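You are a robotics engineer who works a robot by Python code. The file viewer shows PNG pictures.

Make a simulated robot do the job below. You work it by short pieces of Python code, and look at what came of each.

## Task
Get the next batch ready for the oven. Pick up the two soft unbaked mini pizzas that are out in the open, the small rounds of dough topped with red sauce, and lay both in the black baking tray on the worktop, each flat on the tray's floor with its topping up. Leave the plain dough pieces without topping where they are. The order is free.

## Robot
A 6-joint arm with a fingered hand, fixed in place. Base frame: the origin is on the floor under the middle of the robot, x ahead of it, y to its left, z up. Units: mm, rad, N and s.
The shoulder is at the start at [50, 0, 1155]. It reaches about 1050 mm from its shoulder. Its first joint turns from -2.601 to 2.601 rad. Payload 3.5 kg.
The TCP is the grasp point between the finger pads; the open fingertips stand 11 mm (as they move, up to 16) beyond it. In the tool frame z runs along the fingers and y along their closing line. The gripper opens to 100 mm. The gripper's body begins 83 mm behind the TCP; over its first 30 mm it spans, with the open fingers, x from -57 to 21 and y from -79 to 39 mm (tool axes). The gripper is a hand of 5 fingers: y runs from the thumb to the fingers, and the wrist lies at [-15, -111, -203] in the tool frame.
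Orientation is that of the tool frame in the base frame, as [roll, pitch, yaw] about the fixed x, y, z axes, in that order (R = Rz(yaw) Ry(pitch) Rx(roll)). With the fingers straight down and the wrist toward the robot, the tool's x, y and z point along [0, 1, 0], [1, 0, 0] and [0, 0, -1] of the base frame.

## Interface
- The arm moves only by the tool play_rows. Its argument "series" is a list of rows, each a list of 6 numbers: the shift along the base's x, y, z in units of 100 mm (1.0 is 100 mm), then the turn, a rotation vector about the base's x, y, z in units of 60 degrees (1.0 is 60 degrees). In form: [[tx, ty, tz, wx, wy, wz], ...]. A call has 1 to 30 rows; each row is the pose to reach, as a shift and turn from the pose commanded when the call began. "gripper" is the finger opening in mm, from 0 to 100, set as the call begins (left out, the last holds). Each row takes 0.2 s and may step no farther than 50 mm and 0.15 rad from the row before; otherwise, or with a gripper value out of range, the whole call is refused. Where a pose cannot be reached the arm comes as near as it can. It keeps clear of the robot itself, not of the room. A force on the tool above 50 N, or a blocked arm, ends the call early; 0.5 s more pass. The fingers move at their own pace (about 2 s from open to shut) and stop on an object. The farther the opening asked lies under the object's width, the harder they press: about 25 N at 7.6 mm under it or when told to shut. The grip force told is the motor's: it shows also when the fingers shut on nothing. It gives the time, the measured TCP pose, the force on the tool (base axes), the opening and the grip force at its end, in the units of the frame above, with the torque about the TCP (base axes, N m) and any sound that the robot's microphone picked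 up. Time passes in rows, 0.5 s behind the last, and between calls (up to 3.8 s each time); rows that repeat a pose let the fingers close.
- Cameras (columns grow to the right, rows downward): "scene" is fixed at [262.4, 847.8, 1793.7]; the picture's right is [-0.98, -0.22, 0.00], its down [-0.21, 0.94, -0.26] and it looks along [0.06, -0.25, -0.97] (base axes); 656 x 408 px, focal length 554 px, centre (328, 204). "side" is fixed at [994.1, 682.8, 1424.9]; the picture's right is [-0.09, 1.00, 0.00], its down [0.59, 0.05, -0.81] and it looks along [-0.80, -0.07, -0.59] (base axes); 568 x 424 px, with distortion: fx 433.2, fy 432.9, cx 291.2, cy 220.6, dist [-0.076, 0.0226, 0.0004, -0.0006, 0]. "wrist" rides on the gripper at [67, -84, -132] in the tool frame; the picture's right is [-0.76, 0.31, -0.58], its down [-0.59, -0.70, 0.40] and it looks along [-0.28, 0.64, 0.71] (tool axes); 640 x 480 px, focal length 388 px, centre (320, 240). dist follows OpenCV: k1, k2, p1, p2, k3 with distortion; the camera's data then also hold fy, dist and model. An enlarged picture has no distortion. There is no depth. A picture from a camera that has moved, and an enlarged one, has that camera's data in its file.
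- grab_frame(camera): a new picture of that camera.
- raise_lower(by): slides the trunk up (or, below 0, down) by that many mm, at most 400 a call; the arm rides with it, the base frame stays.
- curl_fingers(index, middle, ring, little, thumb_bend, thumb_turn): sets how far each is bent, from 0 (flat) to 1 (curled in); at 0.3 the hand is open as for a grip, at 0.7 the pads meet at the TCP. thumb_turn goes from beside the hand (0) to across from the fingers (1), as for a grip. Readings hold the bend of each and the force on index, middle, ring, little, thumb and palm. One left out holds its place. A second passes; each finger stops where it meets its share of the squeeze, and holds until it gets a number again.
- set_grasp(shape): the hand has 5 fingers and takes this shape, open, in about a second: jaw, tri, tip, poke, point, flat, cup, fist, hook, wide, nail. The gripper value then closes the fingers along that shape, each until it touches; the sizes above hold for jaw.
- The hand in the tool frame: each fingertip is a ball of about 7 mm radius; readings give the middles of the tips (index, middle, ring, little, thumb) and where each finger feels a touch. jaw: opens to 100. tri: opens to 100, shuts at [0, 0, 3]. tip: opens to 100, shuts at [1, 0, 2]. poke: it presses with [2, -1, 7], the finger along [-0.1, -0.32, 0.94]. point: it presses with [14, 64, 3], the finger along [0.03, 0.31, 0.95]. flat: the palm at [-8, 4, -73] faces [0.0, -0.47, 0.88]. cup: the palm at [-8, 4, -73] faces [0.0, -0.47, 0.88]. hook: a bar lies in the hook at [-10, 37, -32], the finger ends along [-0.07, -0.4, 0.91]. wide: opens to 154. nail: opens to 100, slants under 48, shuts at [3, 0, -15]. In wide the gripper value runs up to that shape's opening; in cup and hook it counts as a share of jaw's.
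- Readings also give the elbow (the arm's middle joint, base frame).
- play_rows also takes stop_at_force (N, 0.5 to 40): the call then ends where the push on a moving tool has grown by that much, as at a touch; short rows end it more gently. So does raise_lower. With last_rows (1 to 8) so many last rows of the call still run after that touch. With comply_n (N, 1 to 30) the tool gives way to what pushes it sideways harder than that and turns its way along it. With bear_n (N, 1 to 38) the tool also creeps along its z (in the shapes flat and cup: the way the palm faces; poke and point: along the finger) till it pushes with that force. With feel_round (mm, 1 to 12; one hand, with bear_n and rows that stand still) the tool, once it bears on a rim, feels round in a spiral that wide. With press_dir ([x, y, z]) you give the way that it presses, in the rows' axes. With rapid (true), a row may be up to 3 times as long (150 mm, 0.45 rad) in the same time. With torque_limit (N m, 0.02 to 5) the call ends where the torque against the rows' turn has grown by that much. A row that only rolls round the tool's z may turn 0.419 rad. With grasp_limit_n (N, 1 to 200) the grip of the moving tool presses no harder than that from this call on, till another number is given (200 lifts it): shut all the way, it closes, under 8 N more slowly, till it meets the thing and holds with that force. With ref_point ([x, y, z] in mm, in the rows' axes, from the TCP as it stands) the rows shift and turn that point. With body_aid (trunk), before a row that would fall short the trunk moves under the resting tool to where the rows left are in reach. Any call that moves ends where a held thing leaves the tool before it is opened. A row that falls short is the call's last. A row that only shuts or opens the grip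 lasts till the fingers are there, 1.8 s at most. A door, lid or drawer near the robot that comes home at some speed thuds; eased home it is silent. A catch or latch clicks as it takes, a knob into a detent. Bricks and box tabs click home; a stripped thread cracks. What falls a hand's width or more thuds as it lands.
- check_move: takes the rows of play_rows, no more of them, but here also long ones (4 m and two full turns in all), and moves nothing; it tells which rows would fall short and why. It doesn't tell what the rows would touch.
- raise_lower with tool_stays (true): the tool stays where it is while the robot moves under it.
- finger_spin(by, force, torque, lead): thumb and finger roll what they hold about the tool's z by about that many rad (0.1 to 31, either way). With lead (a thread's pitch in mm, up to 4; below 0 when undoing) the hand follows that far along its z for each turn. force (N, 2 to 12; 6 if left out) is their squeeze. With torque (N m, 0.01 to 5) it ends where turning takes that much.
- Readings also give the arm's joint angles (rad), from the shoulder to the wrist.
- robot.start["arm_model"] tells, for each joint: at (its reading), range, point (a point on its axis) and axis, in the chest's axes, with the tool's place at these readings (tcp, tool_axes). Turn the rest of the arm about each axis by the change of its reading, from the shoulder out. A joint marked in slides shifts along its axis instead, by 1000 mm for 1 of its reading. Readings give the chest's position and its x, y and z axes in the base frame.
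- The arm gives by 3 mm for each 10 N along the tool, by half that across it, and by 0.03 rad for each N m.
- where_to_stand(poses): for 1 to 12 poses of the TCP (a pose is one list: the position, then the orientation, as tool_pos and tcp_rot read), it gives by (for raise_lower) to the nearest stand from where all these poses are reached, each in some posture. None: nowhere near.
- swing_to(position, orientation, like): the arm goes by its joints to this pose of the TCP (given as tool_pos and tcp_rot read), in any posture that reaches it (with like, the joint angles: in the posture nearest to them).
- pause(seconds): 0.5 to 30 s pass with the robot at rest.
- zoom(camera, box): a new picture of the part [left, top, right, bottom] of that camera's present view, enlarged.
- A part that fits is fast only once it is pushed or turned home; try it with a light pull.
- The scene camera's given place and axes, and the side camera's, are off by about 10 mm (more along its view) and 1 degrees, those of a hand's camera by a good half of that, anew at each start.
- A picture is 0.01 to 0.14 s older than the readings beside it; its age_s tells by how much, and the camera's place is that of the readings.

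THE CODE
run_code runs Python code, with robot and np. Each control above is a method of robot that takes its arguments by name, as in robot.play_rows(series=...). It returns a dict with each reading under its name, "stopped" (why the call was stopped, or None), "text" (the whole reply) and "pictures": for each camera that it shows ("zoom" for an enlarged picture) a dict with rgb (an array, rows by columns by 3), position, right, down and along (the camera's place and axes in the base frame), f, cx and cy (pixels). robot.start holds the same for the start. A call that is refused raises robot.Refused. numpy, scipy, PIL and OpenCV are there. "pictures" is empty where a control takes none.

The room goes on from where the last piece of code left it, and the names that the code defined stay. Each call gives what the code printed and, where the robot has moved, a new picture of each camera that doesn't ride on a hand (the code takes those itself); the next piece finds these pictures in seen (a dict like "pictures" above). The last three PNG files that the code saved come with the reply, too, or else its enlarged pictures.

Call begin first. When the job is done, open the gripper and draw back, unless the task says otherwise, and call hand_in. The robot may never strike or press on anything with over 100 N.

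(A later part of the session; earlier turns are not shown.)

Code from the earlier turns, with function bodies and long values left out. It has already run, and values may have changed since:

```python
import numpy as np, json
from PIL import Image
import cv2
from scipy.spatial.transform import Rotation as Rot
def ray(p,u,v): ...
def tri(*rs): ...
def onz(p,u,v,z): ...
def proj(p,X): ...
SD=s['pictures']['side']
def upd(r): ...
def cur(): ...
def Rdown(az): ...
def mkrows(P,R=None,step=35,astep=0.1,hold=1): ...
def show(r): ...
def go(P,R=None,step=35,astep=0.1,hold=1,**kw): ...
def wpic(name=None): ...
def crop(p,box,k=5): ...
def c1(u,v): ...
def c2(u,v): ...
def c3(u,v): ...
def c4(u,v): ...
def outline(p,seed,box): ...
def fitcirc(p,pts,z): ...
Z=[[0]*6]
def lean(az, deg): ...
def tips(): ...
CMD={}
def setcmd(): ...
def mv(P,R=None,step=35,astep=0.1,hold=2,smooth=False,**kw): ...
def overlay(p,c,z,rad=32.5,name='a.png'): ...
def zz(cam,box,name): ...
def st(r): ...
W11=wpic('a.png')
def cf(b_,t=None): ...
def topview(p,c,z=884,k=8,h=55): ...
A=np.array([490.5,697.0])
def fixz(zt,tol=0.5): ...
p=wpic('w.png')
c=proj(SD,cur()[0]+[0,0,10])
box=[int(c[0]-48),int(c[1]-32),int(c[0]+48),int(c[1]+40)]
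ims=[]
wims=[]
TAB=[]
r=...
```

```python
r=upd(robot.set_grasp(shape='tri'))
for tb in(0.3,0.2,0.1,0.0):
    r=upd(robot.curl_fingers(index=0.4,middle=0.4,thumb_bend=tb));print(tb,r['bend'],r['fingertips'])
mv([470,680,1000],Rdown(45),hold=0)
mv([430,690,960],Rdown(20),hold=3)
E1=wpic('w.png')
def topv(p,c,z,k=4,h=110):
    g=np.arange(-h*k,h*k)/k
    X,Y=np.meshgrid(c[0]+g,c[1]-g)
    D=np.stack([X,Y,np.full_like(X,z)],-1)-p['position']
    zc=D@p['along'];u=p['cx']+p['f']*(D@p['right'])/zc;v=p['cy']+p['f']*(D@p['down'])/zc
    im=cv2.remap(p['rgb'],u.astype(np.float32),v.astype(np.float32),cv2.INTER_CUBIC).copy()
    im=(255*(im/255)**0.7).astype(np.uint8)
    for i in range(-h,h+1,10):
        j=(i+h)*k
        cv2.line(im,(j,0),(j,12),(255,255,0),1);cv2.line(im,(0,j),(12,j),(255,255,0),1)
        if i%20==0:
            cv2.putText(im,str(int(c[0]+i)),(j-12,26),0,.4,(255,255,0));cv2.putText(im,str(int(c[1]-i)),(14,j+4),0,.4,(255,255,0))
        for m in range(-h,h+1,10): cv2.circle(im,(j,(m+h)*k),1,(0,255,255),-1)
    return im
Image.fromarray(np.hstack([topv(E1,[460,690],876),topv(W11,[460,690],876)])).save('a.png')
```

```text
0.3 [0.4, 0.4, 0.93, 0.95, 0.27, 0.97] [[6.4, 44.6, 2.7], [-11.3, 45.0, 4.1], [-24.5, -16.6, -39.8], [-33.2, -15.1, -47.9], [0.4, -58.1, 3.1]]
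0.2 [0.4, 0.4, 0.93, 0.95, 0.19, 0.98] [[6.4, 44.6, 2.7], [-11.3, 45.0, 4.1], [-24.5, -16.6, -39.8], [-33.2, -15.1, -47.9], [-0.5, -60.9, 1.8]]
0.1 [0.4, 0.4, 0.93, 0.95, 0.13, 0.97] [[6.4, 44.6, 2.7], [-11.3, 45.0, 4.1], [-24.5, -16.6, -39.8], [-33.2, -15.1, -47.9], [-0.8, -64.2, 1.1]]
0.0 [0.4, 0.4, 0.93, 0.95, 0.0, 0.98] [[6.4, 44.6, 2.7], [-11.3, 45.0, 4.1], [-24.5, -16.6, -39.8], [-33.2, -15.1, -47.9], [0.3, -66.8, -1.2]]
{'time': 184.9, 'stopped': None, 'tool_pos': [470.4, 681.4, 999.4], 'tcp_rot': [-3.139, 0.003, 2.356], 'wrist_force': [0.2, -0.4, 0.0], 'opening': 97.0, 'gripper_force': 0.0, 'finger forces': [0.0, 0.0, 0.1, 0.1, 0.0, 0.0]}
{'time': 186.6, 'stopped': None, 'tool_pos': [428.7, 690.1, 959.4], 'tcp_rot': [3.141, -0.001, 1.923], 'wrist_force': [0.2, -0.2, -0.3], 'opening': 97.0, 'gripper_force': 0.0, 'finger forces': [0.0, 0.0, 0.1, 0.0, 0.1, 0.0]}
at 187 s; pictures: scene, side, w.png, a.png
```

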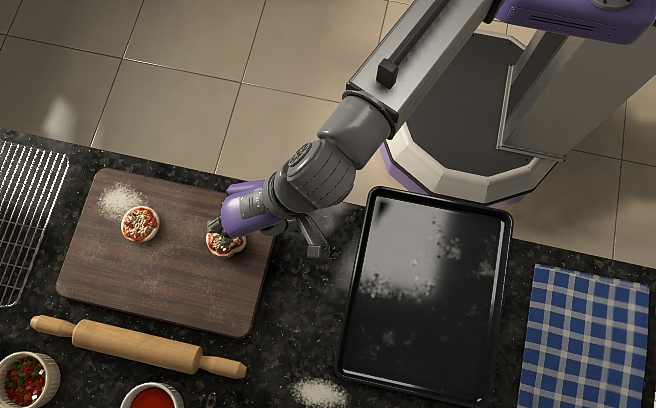

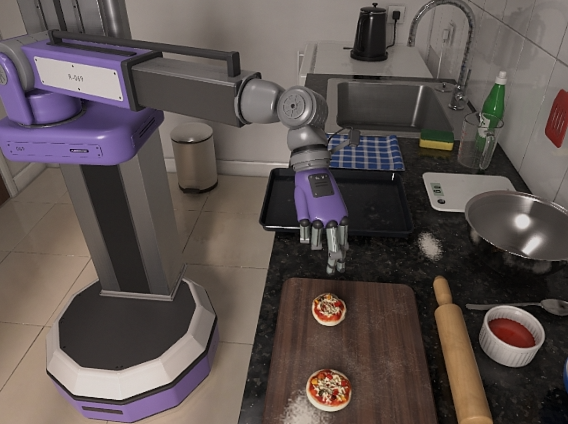

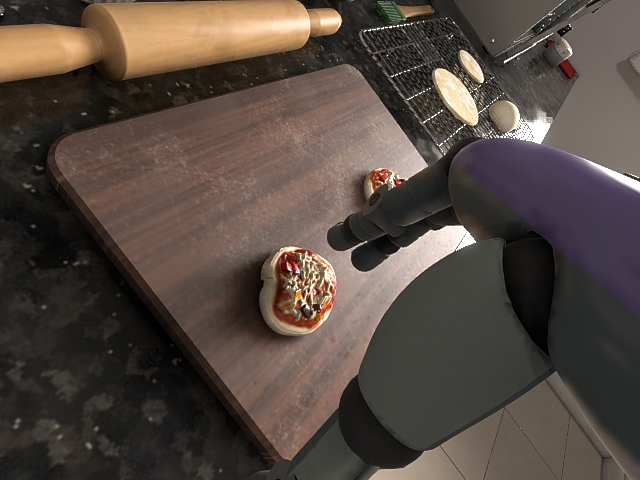

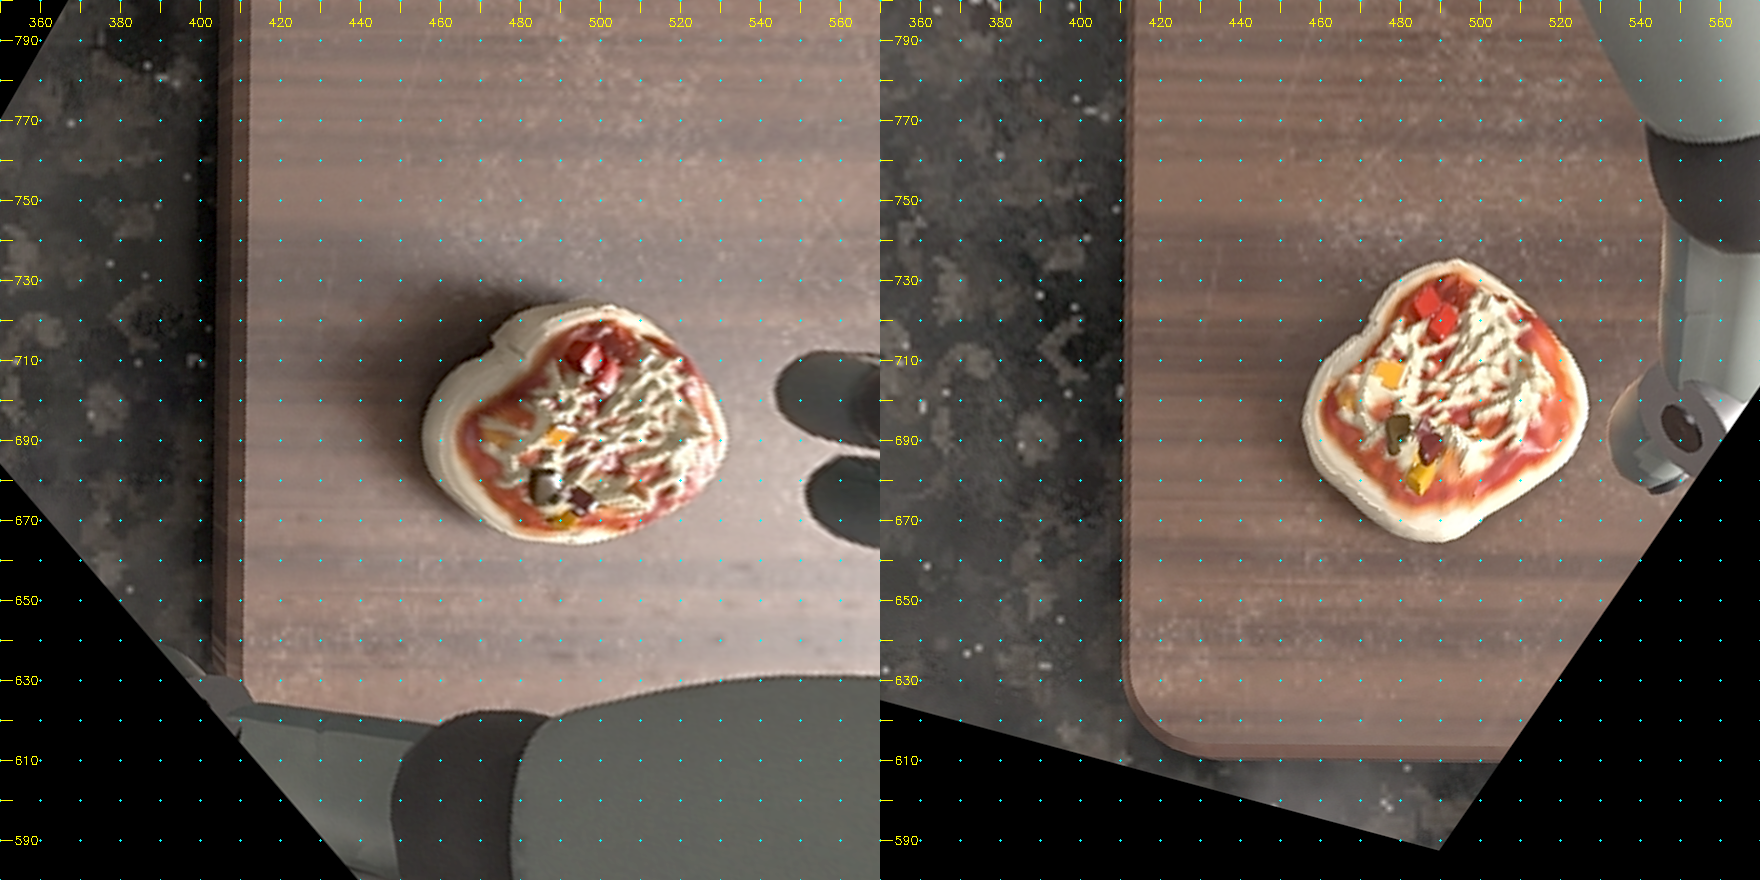

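```python
mv([491,698,925],Rdown(0),step=20,hold=2)
print(tips())
mv([491,698,900],step=8,hold=2)
p=wpic('w.png')
r=mv([491,698,889],step=2,hold=2,stop_at_force=2.5)
fixz(888.9)
print(tips())
r=mv(CMD['p']+[-35,0,0],step=3,hold=3,stop_at_force=4);st(r)
print(tips())
p=wpic('a.png');zz('side',[285,255,385,330],'b.png');
```

```text
{'time': 188.0, 'stopped': None, 'tool_pos': [492.0, 697.0, 924.4], 'tcp_rot': [3.139, 0.003, 1.568], 'wrist_force': [-0.1, -0.5, 1.3], 'opening': 97.0, 'gripper_force': 0.0, 'finger forces': [0.0, 0.0, 0.0, 0.1, 0.0, 0.0]}
[[536.62 703.27 921.8 ]
 [536.98 685.56 920.45]
 [475.23 672.67 964.23]
 [476.68 663.99 972.36]
 [425.2  697.49 925.43]]
{'time': 189.3, 'stopped': None, 'tool_pos': [491.8, 697.8, 899.0], 'tcp_rot': [3.139, 0.003, 1.569], 'wrist_force': [0.1, -0.8, -0.1], 'opening': 97.0, 'gripper_force': 0.0, 'finger forces': [0.1, 0.0, 0.0, 0.0, 0.0, 0.1]}
{'time': 191.5, 'stopped': None, 'tool_pos': [491.0, 697.4, 887.8], 'tcp_rot': [3.139, 0.003, 1.568], 'wrist_force': [-0.9, 0.4, -0.6], 'opening': 97.0, 'gripper_force': 0.1, 'finger forces': [0.0, 0.1, 0.0, 0.0, 0.0, 0.0]}
{'time': 192.1, 'stopped': None, 'tool_pos': [491.0, 696.8, 889.0], 'tcp_rot': [3.139, 0.003, 1.568], 'wrist_force': [-0.5, -0.1, 0.0], 'opening': 97.0, 'gripper_force': 0.1, 'finger forces': [0.0, 0.0, 0.0, 0.0, 0.1, 0.0]}
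[[535.62 703.07 886.4 ]
 [535.98 685.36 885.05]
 [474.23 672.47 928.83]
 [475.68 663.79 936.96]
 [424.2  697.29 890.03]]
{'time': 195.5, 'stopped': None, 'tool_pos': [455.2, 697.5, 889.7], 'tcp_rot': [3.139, 0.003, 1.568], 'wrist_force': [0.3, 0.0, 0.6], 'opening': 97.4, 'gripper_force': 0.1, 'finger forces': [0.0, 0.1, 0.0, 0.0, 0.0, 0.0]}
195.5 None z 889.7 op 97.4 gf 0.1 [0.0, 0.1, 0.0, 0.0, 0.0, 0.0] [0.59, 0.12, 0.11] [[6.4, 44.6, 2.7], [-11.3, 45.0, 4.1]] [0.3, -66.8, -1.2]
[[499.82 703.77 887.1 ]
 [500.18 686.06 885.75]
 [438.43 673.17 929.53]
 [439.88 664.49 937.66]
 [388.4  697.99 890.73]]
at 196 s; pictures: scene, side, w.png, a.png, b.png
```

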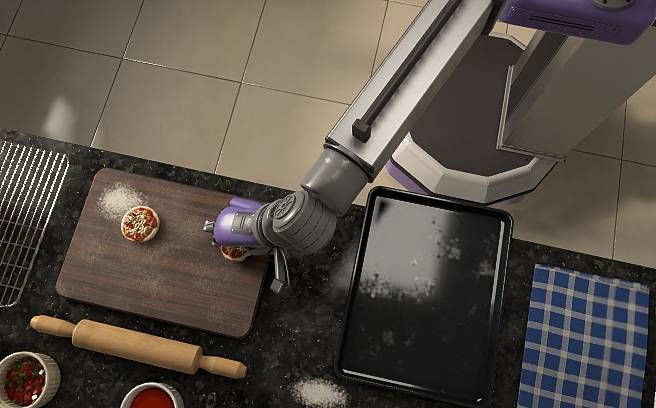

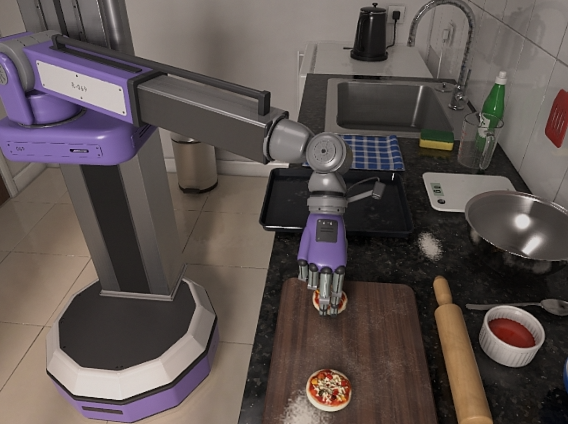

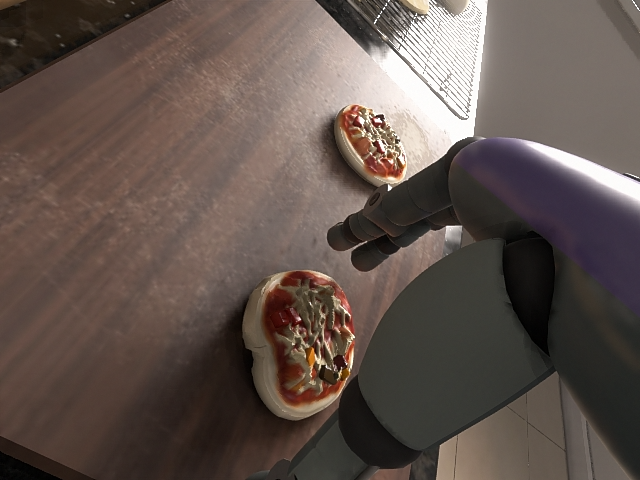

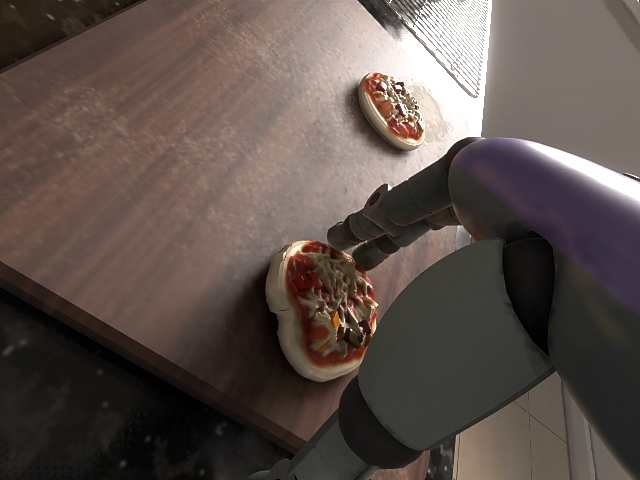

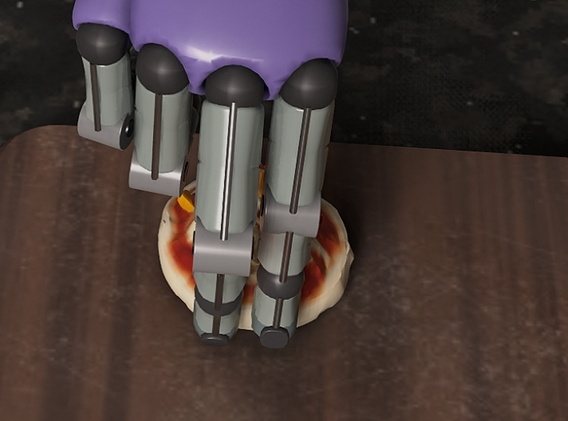

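```python
p=wpic()
Image.fromarray(topv(p,[460,690],882,k=6,h=70)).save('a.png')
zz('wrist',[230,215,430,395],'b.png');
```

```text
at 196 s; pictures: a.png, b.png
```

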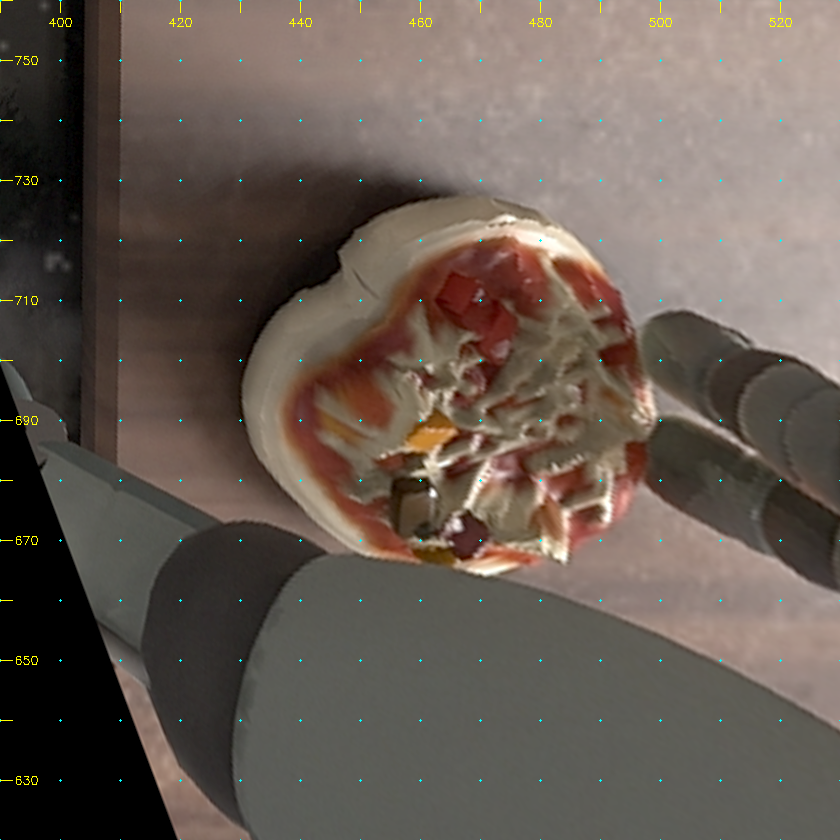

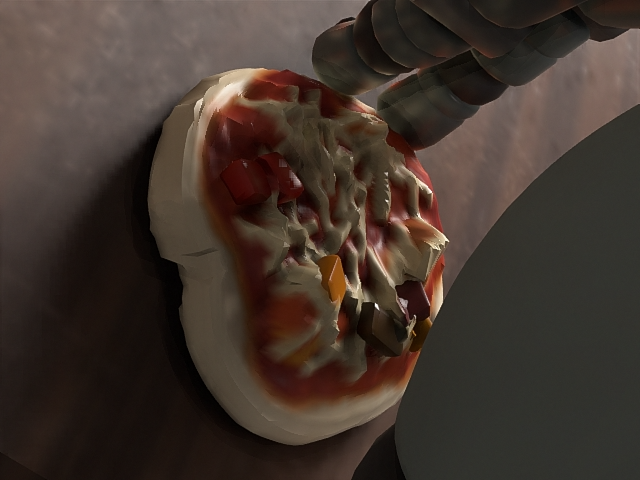

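```python
r=mv(CMD['p']+[-28,-1,-0.5],step=3,hold=2,stop_at_force=4);st(r)
r=mv(CMD['p']+[8,-2,1],step=3,hold=1)
def leanabout(az,deg,ptool=np.array([-2.5,45,3.5])):
    piv=CMD['p']+CMD['R'].apply(ptool);R=lean(az,deg)
    return piv-R.apply(ptool),R
P,R=leanabout(0,5)
r=mv(P,R,astep=0.025,hold=2,stop_at_force=3)
print(tips())
r=mv(CMD['p']+[0,0,-7],step=0.7,hold=0,stop_at_force=2.0);print(r['text'])
print(tips())
p=wpic('w.png')
Image.fromarray(topv(p,[420,690],882,k=6,h=70)).save('a.png')
zz('side',[280,245,380,320],'b.png');
```

```text
{'time': 198.1, 'stopped': None, 'tool_pos': [429.2, 697.0, 888.7], 'tcp_rot': [3.139, 0.003, 1.568], 'wrist_force': [0.8, -0.6, 0.6], 'opening': 97.7, 'gripper_force': 0.1, 'finger forces': [0.1, 0.0, 0.1, 0.0, 0.0, 0.1]}
198.1 None z 888.7 op 97.7 gf 0.1 [0.1, 0.0, 0.1, 0.0, 0.0, 0.1] [0.89, -0.13, 0.02] [[6.4, 44.6, 2.7], [-11.3, 45.0, 4.1]] [0.3, -66.8, -1.2]
{'time': 199.0, 'stopped': None, 'tool_pos': [437.5, 695.3, 889.5], 'tcp_rot': [3.139, 0.003, 1.569], 'wrist_force': [-0.2, 0.3, 0.1], 'opening': 97.4, 'gripper_force': 0.0, 'finger forces': [0.1, 0.0, 0.0, 0.1, 0.0, 0.1]}
{'time': 200.5, 'stopped': None, 'tool_pos': [436.3, 695.7, 884.9], 'tcp_rot': [3.05, 0.003, 1.569], 'wrist_force': [0.2, -0.6, -0.4], 'opening': 97.4, 'gripper_force': 0.0, 'finger forces': [0.1, 0.1, 0.0, 0.1, 0.0, 0.0]}
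[[480.97 702.02 886.27]
 [481.47 684.32 884.97]
 [416.09 671.35 923.09]
 [416.82 662.67 931.32]
 [369.67 696.1  879.98]]
{'time': 202.3, 'stopped': "stopped in row 7: the force on the tool changed by as much as was asked; the commanded pose now lies on the row's line, as far along as the tool got", 'tool_pos': [436.4, 693.5, 882.7], 'tcp_rot': [3.048, 0.003, 1.569], 'wrist_force': [-0.5, -0.4, 1.2], 'opening': 97.4, 'gripper_force': 0.4, 'finger forces': [0.0, 0.8, 0.0, 0.0, 0.0, 0.0]}
stopped in row 7: the force on the tool changed by as much as was asked; the commanded pose now lies on the row's line, as far along as the tool got
time: 202.3
tool_pos: [436.4, 693.5, 882.7]
tcp_rot: [3.048, 0.003, 1.569]
wrist_force: [-0.5, -0.4, 1.2]
ft_torque: [-0.05, -0.04, -0.03]
opening: 97.4
gripper_force: 0.4
shape: fingers
bend: [0.4, 0.41, 0.93, 0.95, 0.0, 0.98]
finger forces: [0.0, 0.8, 0.0, 0.0, 0.0, 0.0]
fingertips: [[6.4, 44.6, 2.7], [-12.0, 44.4, 4.4], [-24.5, -16.6, -39.8], [-33.2, -15.1, -47.9], [0.3, -66.8, -1.2]]
touch: [-, [-8.2, 47.6, 10.5], -, -, -]
joint angles: [-1.21, 1.463, 0.0, 0.25, -0.726, -1.251, 1.374]
elbow: [273.4, 584.5, 1085.2]
joints allow a turn about the tool's z of: [0.698, -2.618]
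trunk travel left (down, up): [-650.0, 60.0]
chest position: [-0.4, 3.0, 1154.3]
chest axes: [[1.0, 0.0, -0.0001], [0.0, 1.0, -0.0023], [0.0001, 0.0023, 1.0]]
stopped in row 7: the force on the tool changed by as much as was asked; the commanded pose now lies on the row's line, as far along as the tool got
[[481.07 699.82 884.16]
 [481.   681.42 882.5 ]
 [416.11 669.15 920.85]
 [416.83 660.47 929.08]
 [369.78 693.9  877.65]]
at 202 s; pictures: scene, side, w.png, a.png, b.png
```

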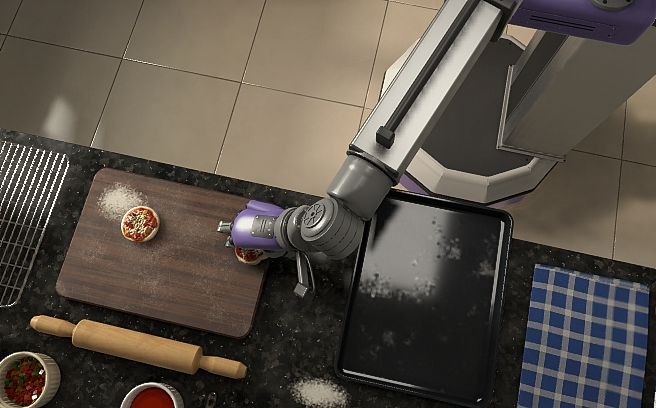

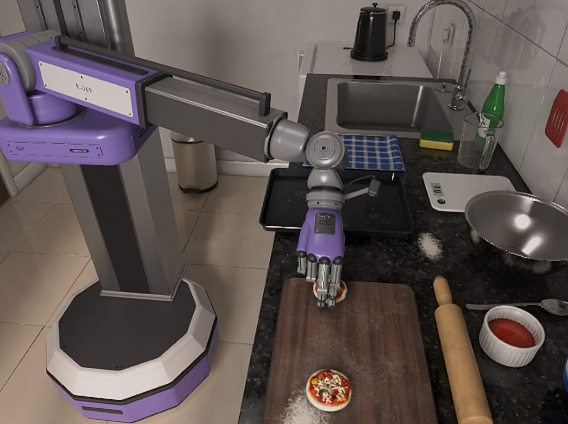

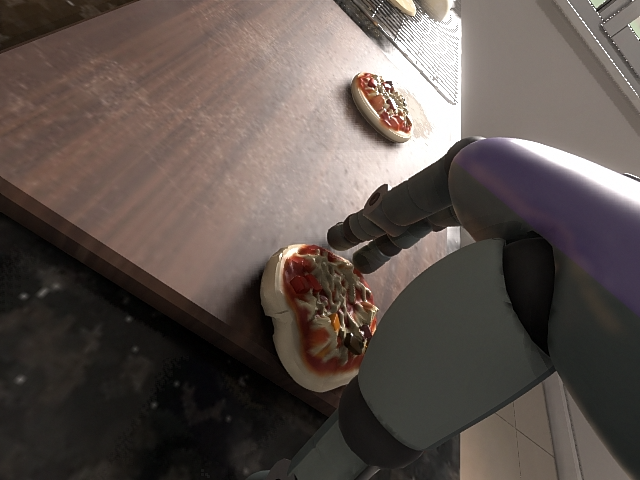

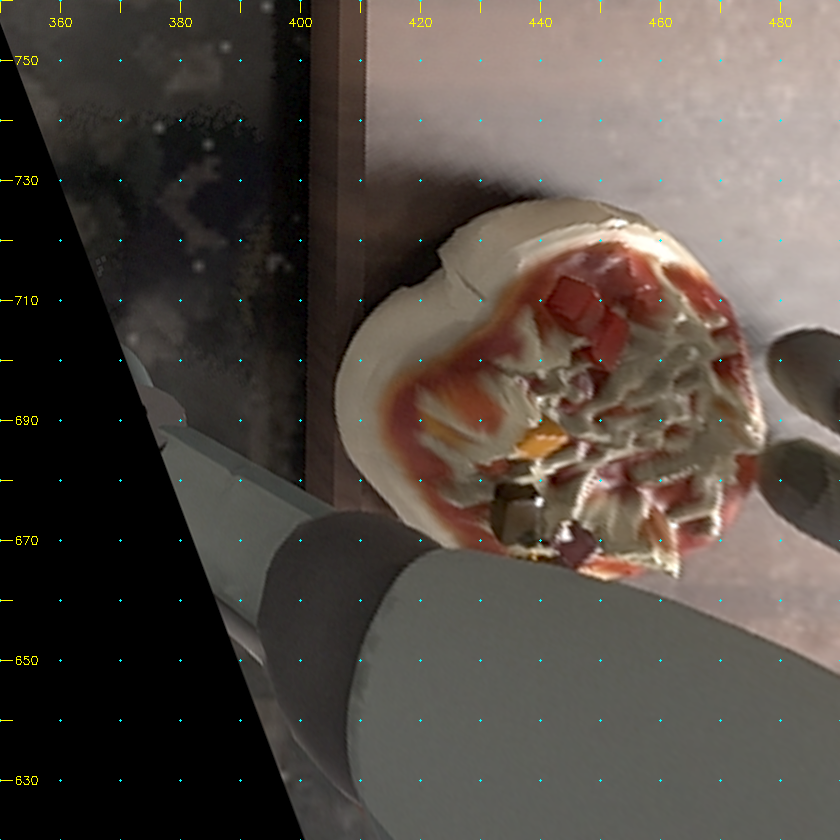

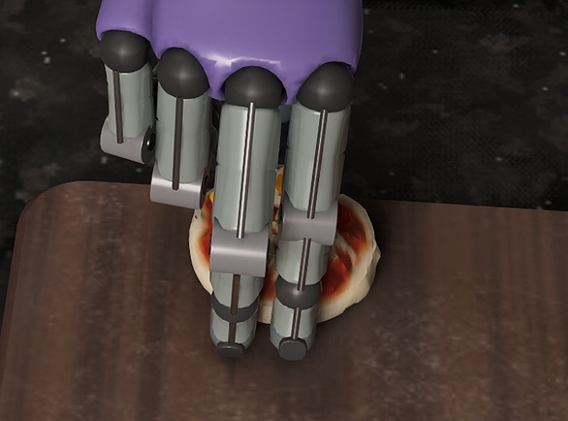

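```python
r=mv(CMD['p']+[0,2.5,0.3],step=2,hold=1)
r=mv(CMD['p']+[-20,0,0],step=2.5,hold=2,stop_at_force=5);st(r)
print(tips())
r=upd(robot.curl_fingers(thumb_bend=0.45));st(r);print(tips())
p=wpic('w.png')
Image.fromarray(topv(p,[420,690],880,k=6,h=70)).save('a.png')
zz('scene',[215,210,295,280],'b.png');
```

```text
{'time': 203.3, 'stopped': None, 'tool_pos': [436.0, 698.5, 883.6], 'tcp_rot': [3.05, 0.003, 1.568], 'wrist_force': [-0.6, 0.7, 0.2], 'opening': 97.4, 'gripper_force': 0.1, 'finger forces': [0.0, 0.1, 0.0, 0.0, 0.0, 0.1]}
{'time': 205.5, 'stopped': None, 'tool_pos': [415.8, 696.5, 884.9], 'tcp_rot': [3.05, 0.001, 1.568], 'wrist_force': [0.1, 0.3, -0.7], 'opening': 97.7, 'gripper_force': 0.0, 'finger forces': [0.0, 0.0, 0.1, 0.0, 0.0, 0.0]}
205.5 None z 884.9 op 97.7 gf 0.0 [0.0, 0.0, 0.1, 0.0, 0.0, 0.0] [0.47, -0.07, 0.04] [[6.4, 44.6, 2.7], [-11.0, 45.2, 4.2]] [0.3, -66.8, -1.2]
[[460.48 702.78 886.28]
 [461.16 685.37 884.86]
 [395.56 672.09 923.04]
 [396.29 663.4  931.25]
 [349.17 696.98 879.98]]
206.7 None z 884.9 op 70.0 gf 0.1 [0.0, 0.1, 0.0, 0.0, 0.1, 0.0] [0.72, -0.09, 0.05] [[6.4, 44.6, 2.7], [-11.0, 45.2, 4.2]] [2.8, -39.7, 2.2]
[[460.58 702.78 886.28]
 [461.26 685.37 884.86]
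 [395.66 672.09 923.04]
 [396.39 663.4  931.25]
 [376.58 699.4  879.08]]
at 207 s; pictures: scene, side, w.png, a.png, b.png
```

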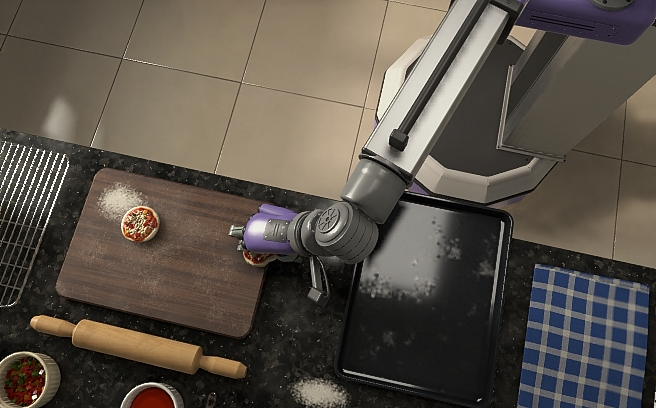

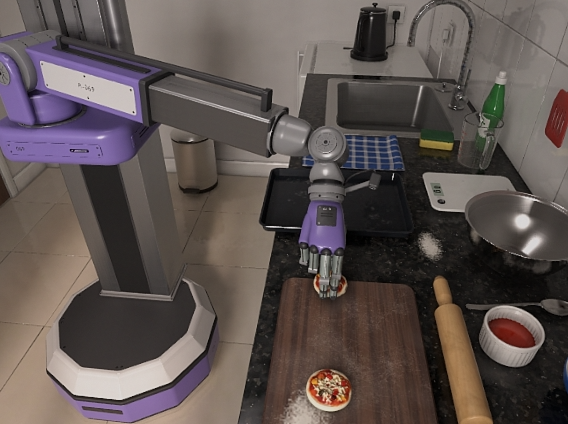

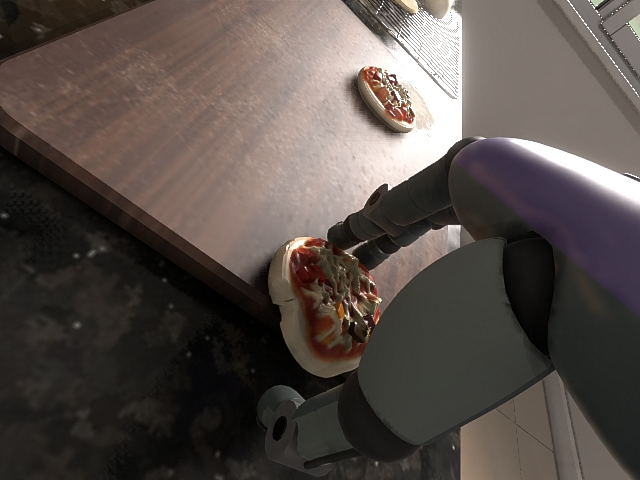

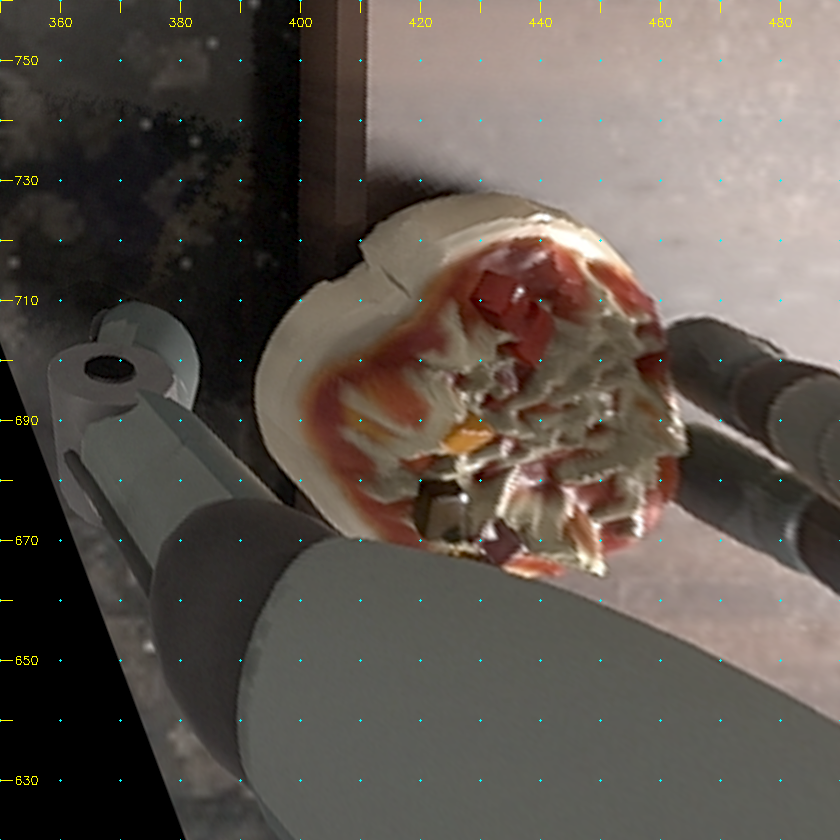

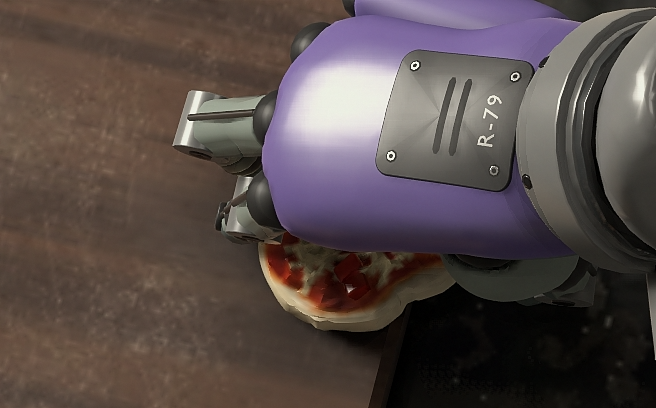

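```python
r=mv(CMD['p']+[0,-0.5,-2.5],step=0.7,hold=1,stop_at_force=2.0);print(tips())
r=upd(robot.curl_fingers(thumb_bend=0.61));st(r);print(r['bend'],tips())
if r['fingertips'][4][1]<-24:
    r=upd(robot.curl_fingers(thumb_bend=0.62));st(r)
Image.fromarray(robot.zoom(camera='wrist',box=[220,215,440,400])['pictures']['zoom']['rgb']).save('w.png')
r=mv(CMD['p']+[0,0,16],step=2.5,hold=2);st(r)
zz('wrist',[220,215,440,400],'a.png');zz('side',[280,235,380,310],'b.png');
```

```text
{'time': 208.1, 'stopped': "stopped in row 4: the force on the tool changed by as much as was asked; the commanded pose now lies on the row's line, as far along as the tool got", 'tool_pos': [417.1, 696.5, 882.4], 'tcp_rot': [3.048, 0.003, 1.568], 'wrist_force': [0.9, -0.3, 0.6], 'opening': 69.6, 'gripper_force': 0.0, 'finger forces': [0.0, 0.2, 0.0, 0.0, 0.0, 0.1]}
stopped in row 4: the force on the tool changed by as much as was asked; the commanded pose now lies on the row's line, as far along as the tool got
[[461.77 702.78 883.86]
 [461.66 684.98 882.5 ]
 [396.78 672.17 920.55]
 [397.5  663.49 928.78]
 [377.79 699.39 876.49]]
209.5 None z 882.4 op 50.8 gf 0.1 [0.0, 0.1, 0.0, 0.0, 0.0, 0.0] [0.24, -0.09, 0.21] [[6.4, 44.6, 2.7], [-10.6, 44.7, 4.7]] [6.1, -21.1, 3.9]
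[0.39, 0.4, 0.93, 0.95, 0.47, 0.98] [[461.68 702.78 883.78]
 [461.91 685.77 881.82]
 [396.76 672.09 920.54]
 [397.49 663.4  928.75]
 [396.36 702.65 876.58]]
{'time': 211.4, 'stopped': None, 'tool_pos': [415.4, 696.4, 896.5], 'tcp_rot': [3.05, 0.003, 1.568], 'wrist_force': [0.0, -0.7, -0.6], 'opening': 50.7, 'gripper_force': 0.0, 'finger forces': [0.1, 0.0, 0.0, 0.0, 0.1, 0.0]}
211.4 None z 896.5 op 50.7 gf 0.0 [0.1, 0.0, 0.0, 0.0, 0.1, 0.0] [-0.32, -0.26, 0.03] [[6.4, 44.6, 2.7], [-10.6, 44.7, 4.7]] [4.8, -20.9, 2.6]
at 211 s; pictures: scene, side, w.png, a.png, b.png
```

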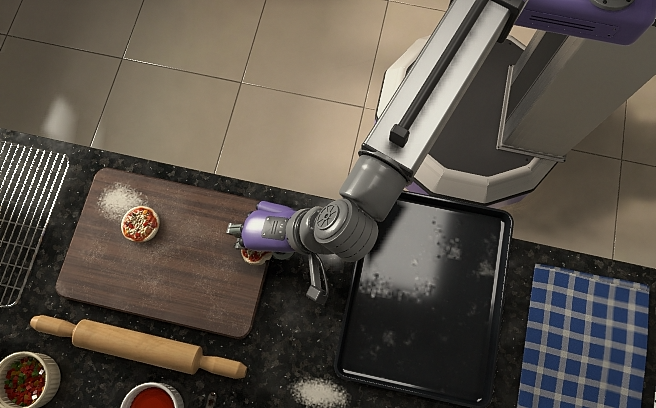

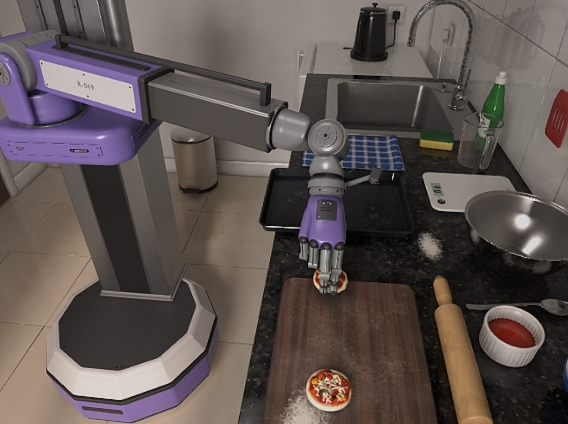

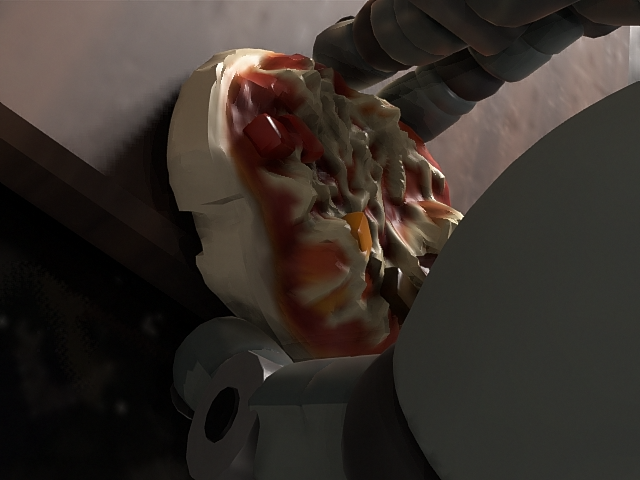

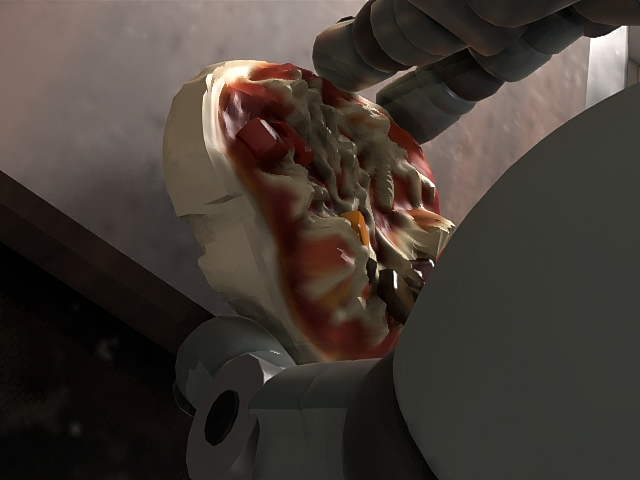

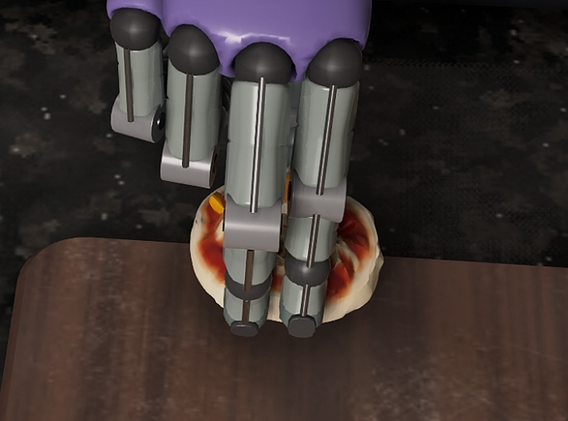

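```python
BX=[220,215,440,400]
def zw():return robot.zoom(camera='wrist',box=BX)['pictures']['zoom']['rgb']
i0=zw();r=upd(robot.pause(seconds=1.5));st(r);i1=zw();r=upd(robot.pause(seconds=1.5));st(r);i2=zw()
def br(i):return (255*(i/255)**0.65).astype(np.uint8)
Image.fromarray(np.hstack([br(i0),br(i1),br(i2)])).save('a.png')
def flow(a_,b_,pts):
    g1=cv2.cvtColor(br(a_),cv2.COLOR_RGB2GRAY);g2=cv2.cvtColor(br(b_),cv2.COLOR_RGB2GRAY)
    q,s_,e=cv2.calcOpticalFlowPyrLK(g1,g2,np.array(pts,np.float32),None,winSize=(41,41),maxLevel=3)
    return q-np.array(pts)
pts_=[[260,140],[355,228],[380,180],[395,295],[210,205]]
print(flow(i0,i1,pts_),flow(i1,i2,pts_))
```

```text
212.9 None z 896.5 op 50.6 gf 0.1 [0.0, 0.0, 0.0, 0.1, 0.1, 0.0] [0.16, -0.1, -0.4] [[6.4, 44.6, 2.7], [-10.6, 44.7, 4.7]] [4.8, -20.9, 2.6]
214.4 None z 896.5 op 50.6 gf 0.1 [0.0, 0.1, 0.0, 0.1, 0.1, 0.0] [0.32, -0.11, -0.4] [[6.4, 44.6, 2.7], [-10.6, 44.7, 4.7]] [4.8, -20.9, 2.6]
[[-1.68  2.62]
 [-3.33  1.3 ]
 [-4.36  3.94]
 [-2.55  1.79]
 [-1.01  0.86]] [[-1.36  1.29]
 [-2.23  1.46]
 [-3.07  2.88]
 [-1.92  1.47]
 [ 0.11  0.43]]
at 214 s; pictures: scene, side, a.png
```

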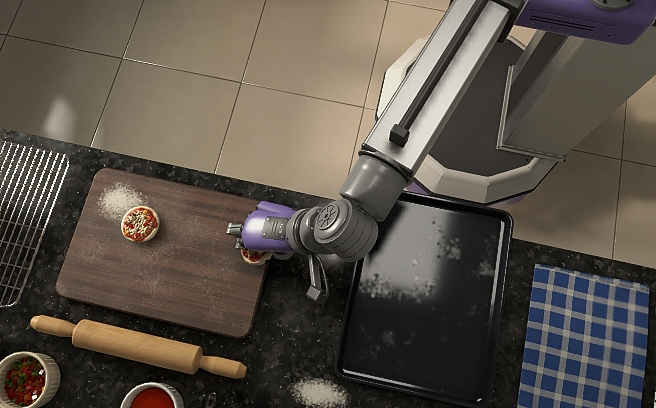

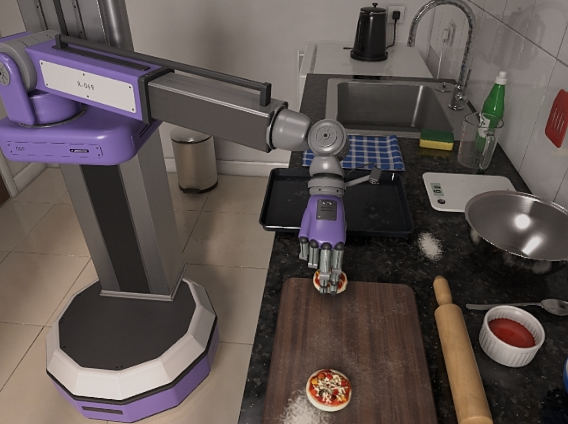

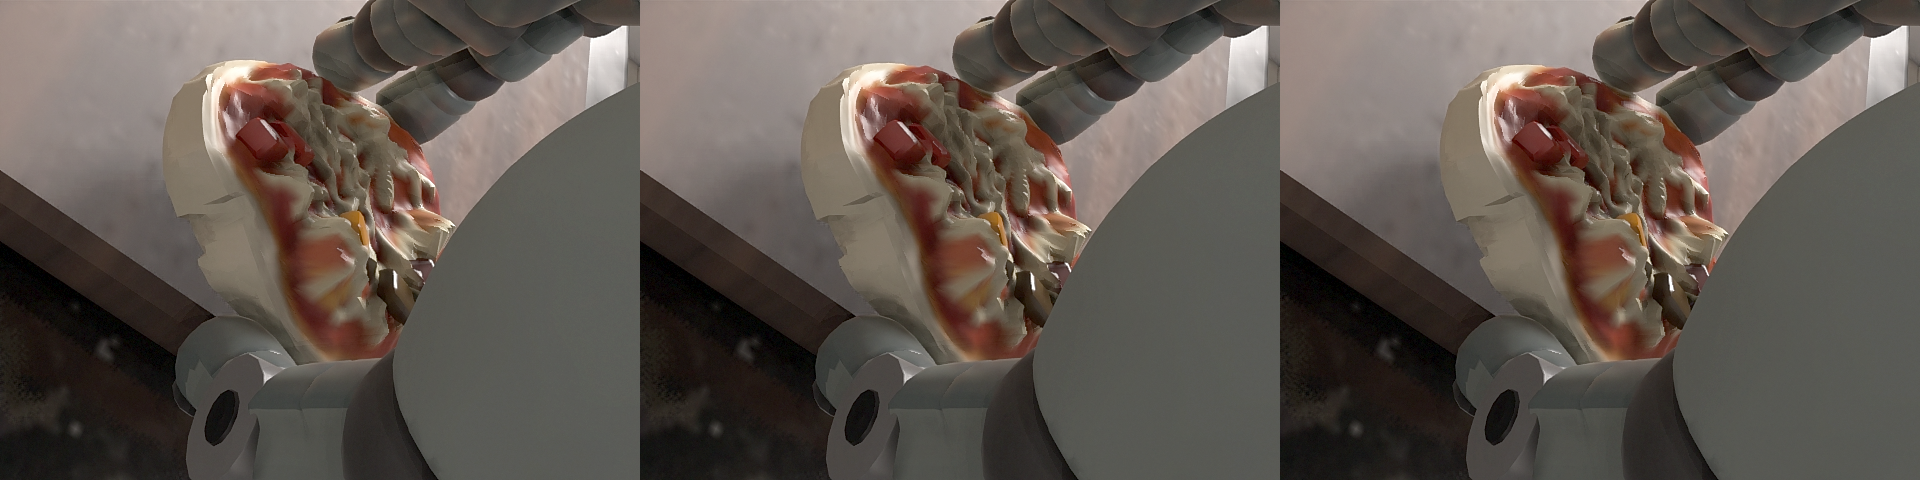

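```python
r=mv(CMD['p']+[0,0,-10],step=5,hold=0)
r=mv(CMD['p']+[0,0,-7.5],step=1.0,hold=0,stop_at_force=2.5);st(r);print(tips(),CMD['p'])
def carry_rows(target,up=33,n=9):
    p0=CMD['p'];d=np.array(target,float)-p0;L=[]
    for f in(0.12,0.4,0.75):L.append([0,0,up*f])
    for i in range(1,n+1):
        t=(1-np.cos(np.pi*i/n))/2;t=0.5*t+0.5*i/n
        z=up if i<n-1 else up+(d[2]-up)*(0.25 if i==n-1 else 0.65)
        L.append([d[0]*t,d[1]*t,z])
    L.append(list(d));L.append(list(d))
    return [[float(x/100) for x in l]+[0,0,0] for l in L]
TA=np.array([138,771,886.])
rows=carry_rows(TA);print(np.array(rows)[:,:3]*100+CMD['p'])
print(robot.check_move(series=rows)['text'])
Image.fromarray(br(zw())).save('a.png')
```

```text
{'time': 215.2, 'stopped': None, 'tool_pos': [416.6, 697.1, 887.9], 'tcp_rot': [3.05, 0.001, 1.568], 'wrist_force': [-0.3, -0.6, 0.7], 'opening': 50.2, 'gripper_force': 0.1, 'finger forces': [0.1, 0.1, 0.0, 0.0, 0.1, 0.1]}
{'time': 216.9, 'stopped': "stopped in row 6: the force on the tool changed by as much as was asked; the commanded pose now lies on the row's line, as far along as the tool got", 'tool_pos': [417.0, 697.2, 884.6], 'tcp_rot': [3.048, 0.003, 1.568], 'wrist_force': [0.6, -0.1, 1.4], 'opening': 50.7, 'gripper_force': 0.0, 'finger forces': [0.0, 0.0, 0.0, 0.0, 0.1, 0.0]}
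stopped in row 6: the force on the tool changed by as much as was asked; the commanded pose now lies on the row's line, as far along as the tool got
216.9 stopped in row 6: the force on the tool changed by as much as was asked; the commanded pose now lies on the row's line, as far along as the tool got z 884.6 op 50.7 gf 0.0 [0.0, 0.0, 0.0, 0.0, 0.1, 0.0] None [[6.4, 44.6, 2.7], [-10.7, 44.8, 3.3]] [4.2, -19.6, 2.8]
[[461.67 703.48 886.06]
 [461.88 686.38 885.53]
 [396.68 672.87 922.75]
 [397.4  664.19 930.98]
 [397.76 701.44 879.97]] [415.87 697.35 884.6 ]
[[415.87 697.35 888.56]
 [415.87 697.35 897.8 ]
 [415.87 697.35 909.35]
 [396.24 702.55 917.6 ]
 [368.74 709.84 917.6 ]
 [334.82 718.83 917.6 ]
 [296.71 728.93 917.6 ]
 [257.15 739.42 917.6 ]
 [219.04 749.52 917.6 ]
 [185.13 758.51 917.6 ]
 [157.63 765.8  909.7 ]
 [138.   771.   897.06]
 [138.   771.   886.  ]
 [138.   771.   886.  ]]
every row is in reach
fingertips at the last pose, as now bent (base frame): [[184.0, 777.0, 888.0], [184.0, 760.0, 888.0], [118.0, 747.0, 925.0], [119.0, 738.0, 933.0], [119.0, 776.0, 882.0]]
at 217 s; pictures: scene, side, a.png
```

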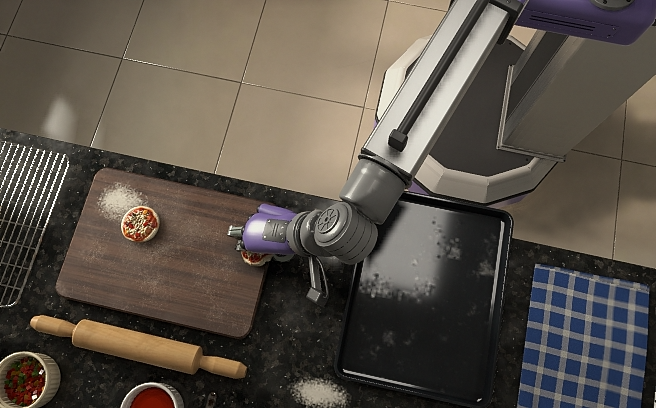

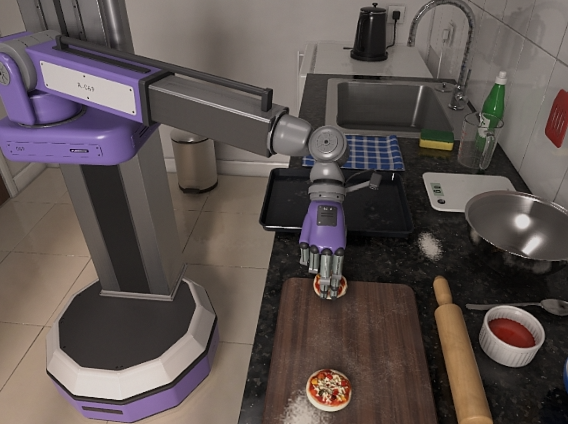

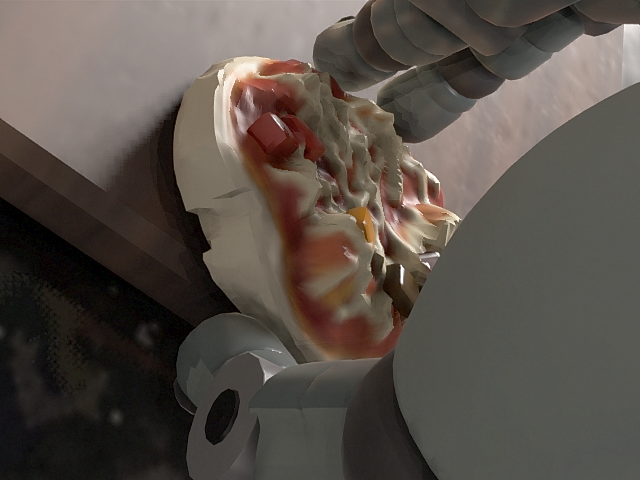

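```python
r=upd(robot.curl_fingers(thumb_bend=0.42));st(r)
r=mv(CMD['p']+[12,0,2],step=3,hold=1)
def Rgrip(az,ln,roll=4):
    ax=np.array([np.cos(np.radians(az)),np.sin(np.radians(az)),0])
    return Rot.from_rotvec(-ax*np.radians(roll))*lean(az,ln)
def rotabout(R,ptool=np.array([-2.5,45,3.5])):
    piv=CMD['p']+CMD['R'].apply(ptool)
    return piv-R.apply(ptool),R
P,R=rotabout(Rgrip(0,5,4))
r=mv(P,R,astep=0.025,hold=2);print(tips())
r=mv(CMD['p']+[0,0,-9],step=0.8,hold=0,stop_at_force=2.0);st(r);print(tips())
p=wpic()
Image.fromarray(topv(p,[420,690],880,k=6,h=70)).save('a.png')
Image.fromarray(br(zw())).save('b.png')
```

```text
217.7 None z 884.6 op 73.2 gf 0.1 [0.1, 0.0, 0.1, 0.0, 0.0, 0.1] [0.2, 0.38, 1.27] [[6.4, 44.6, 2.7], [-10.7, 44.8, 3.3]] [2.4, -42.5, 3.5]
{'time': 219.1, 'stopped': None, 'tool_pos': [428.1, 695.1, 887.1], 'tcp_rot': [3.05, 0.003, 1.568], 'wrist_force': [0.3, 0.6, -0.7], 'opening': 73.2, 'gripper_force': 0.1, 'finger forces': [0.0, 0.0, 0.0, 0.0, 0.0, 0.0]}
{'time': 220.1, 'stopped': None, 'tool_pos': [429.3, 696.8, 886.5], 'tcp_rot': [3.053, 0.07, 1.568], 'wrist_force': [0.7, 0.2, 0.4], 'opening': 73.2, 'gripper_force': 0.1, 'finger forces': [0.0, 0.0, 0.0, 0.0, 0.0, 0.0]}
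[[473.98 703.15 887.31]
 [474.58 685.17 886.91]
 [409.18 675.09 926.3 ]
 [409.94 666.98 935.08]
 [387.28 698.8  879.1 ]]
{'time': 222.6, 'stopped': "stopped in row 10: the force on the tool changed by as much as was asked; the commanded pose now lies on the row's line, as far along as the tool got", 'tool_pos': [428.6, 696.2, 882.6], 'tcp_rot': [3.05, 0.07, 1.571], 'wrist_force': [0.0, 1.1, 3.2], 'opening': 72.3, 'gripper_force': 1.5, 'finger forces': [0.0, 2.8, 0.0, 0.1, 0.1, 0.0]}
stopped in row 10: the force on the tool changed by as much as was asked; the commanded pose now lies on the row's line, as far along as the tool got
222.6 stopped in row 10: the force on the tool changed by as much as was asked; the commanded pose now lies on the row's line, as far along as the tool got z 882.6 op 72.3 gf 1.5 [0.0, 2.8, 0.0, 0.1, 0.1, 0.0] None [[6.2, 44.1, 2.4], [-12.1, 43.9, 4.5]] [1.9, -44.3, 2.6]
[[472.73 702.51 883.81]
 [472.73 684.11 882.98]
 [408.43 674.42 922.34]
 [409.19 666.32 931.13]
 [384.72 697.62 875.84]]
at 223 s; pictures: scene, side, a.png, b.png
```

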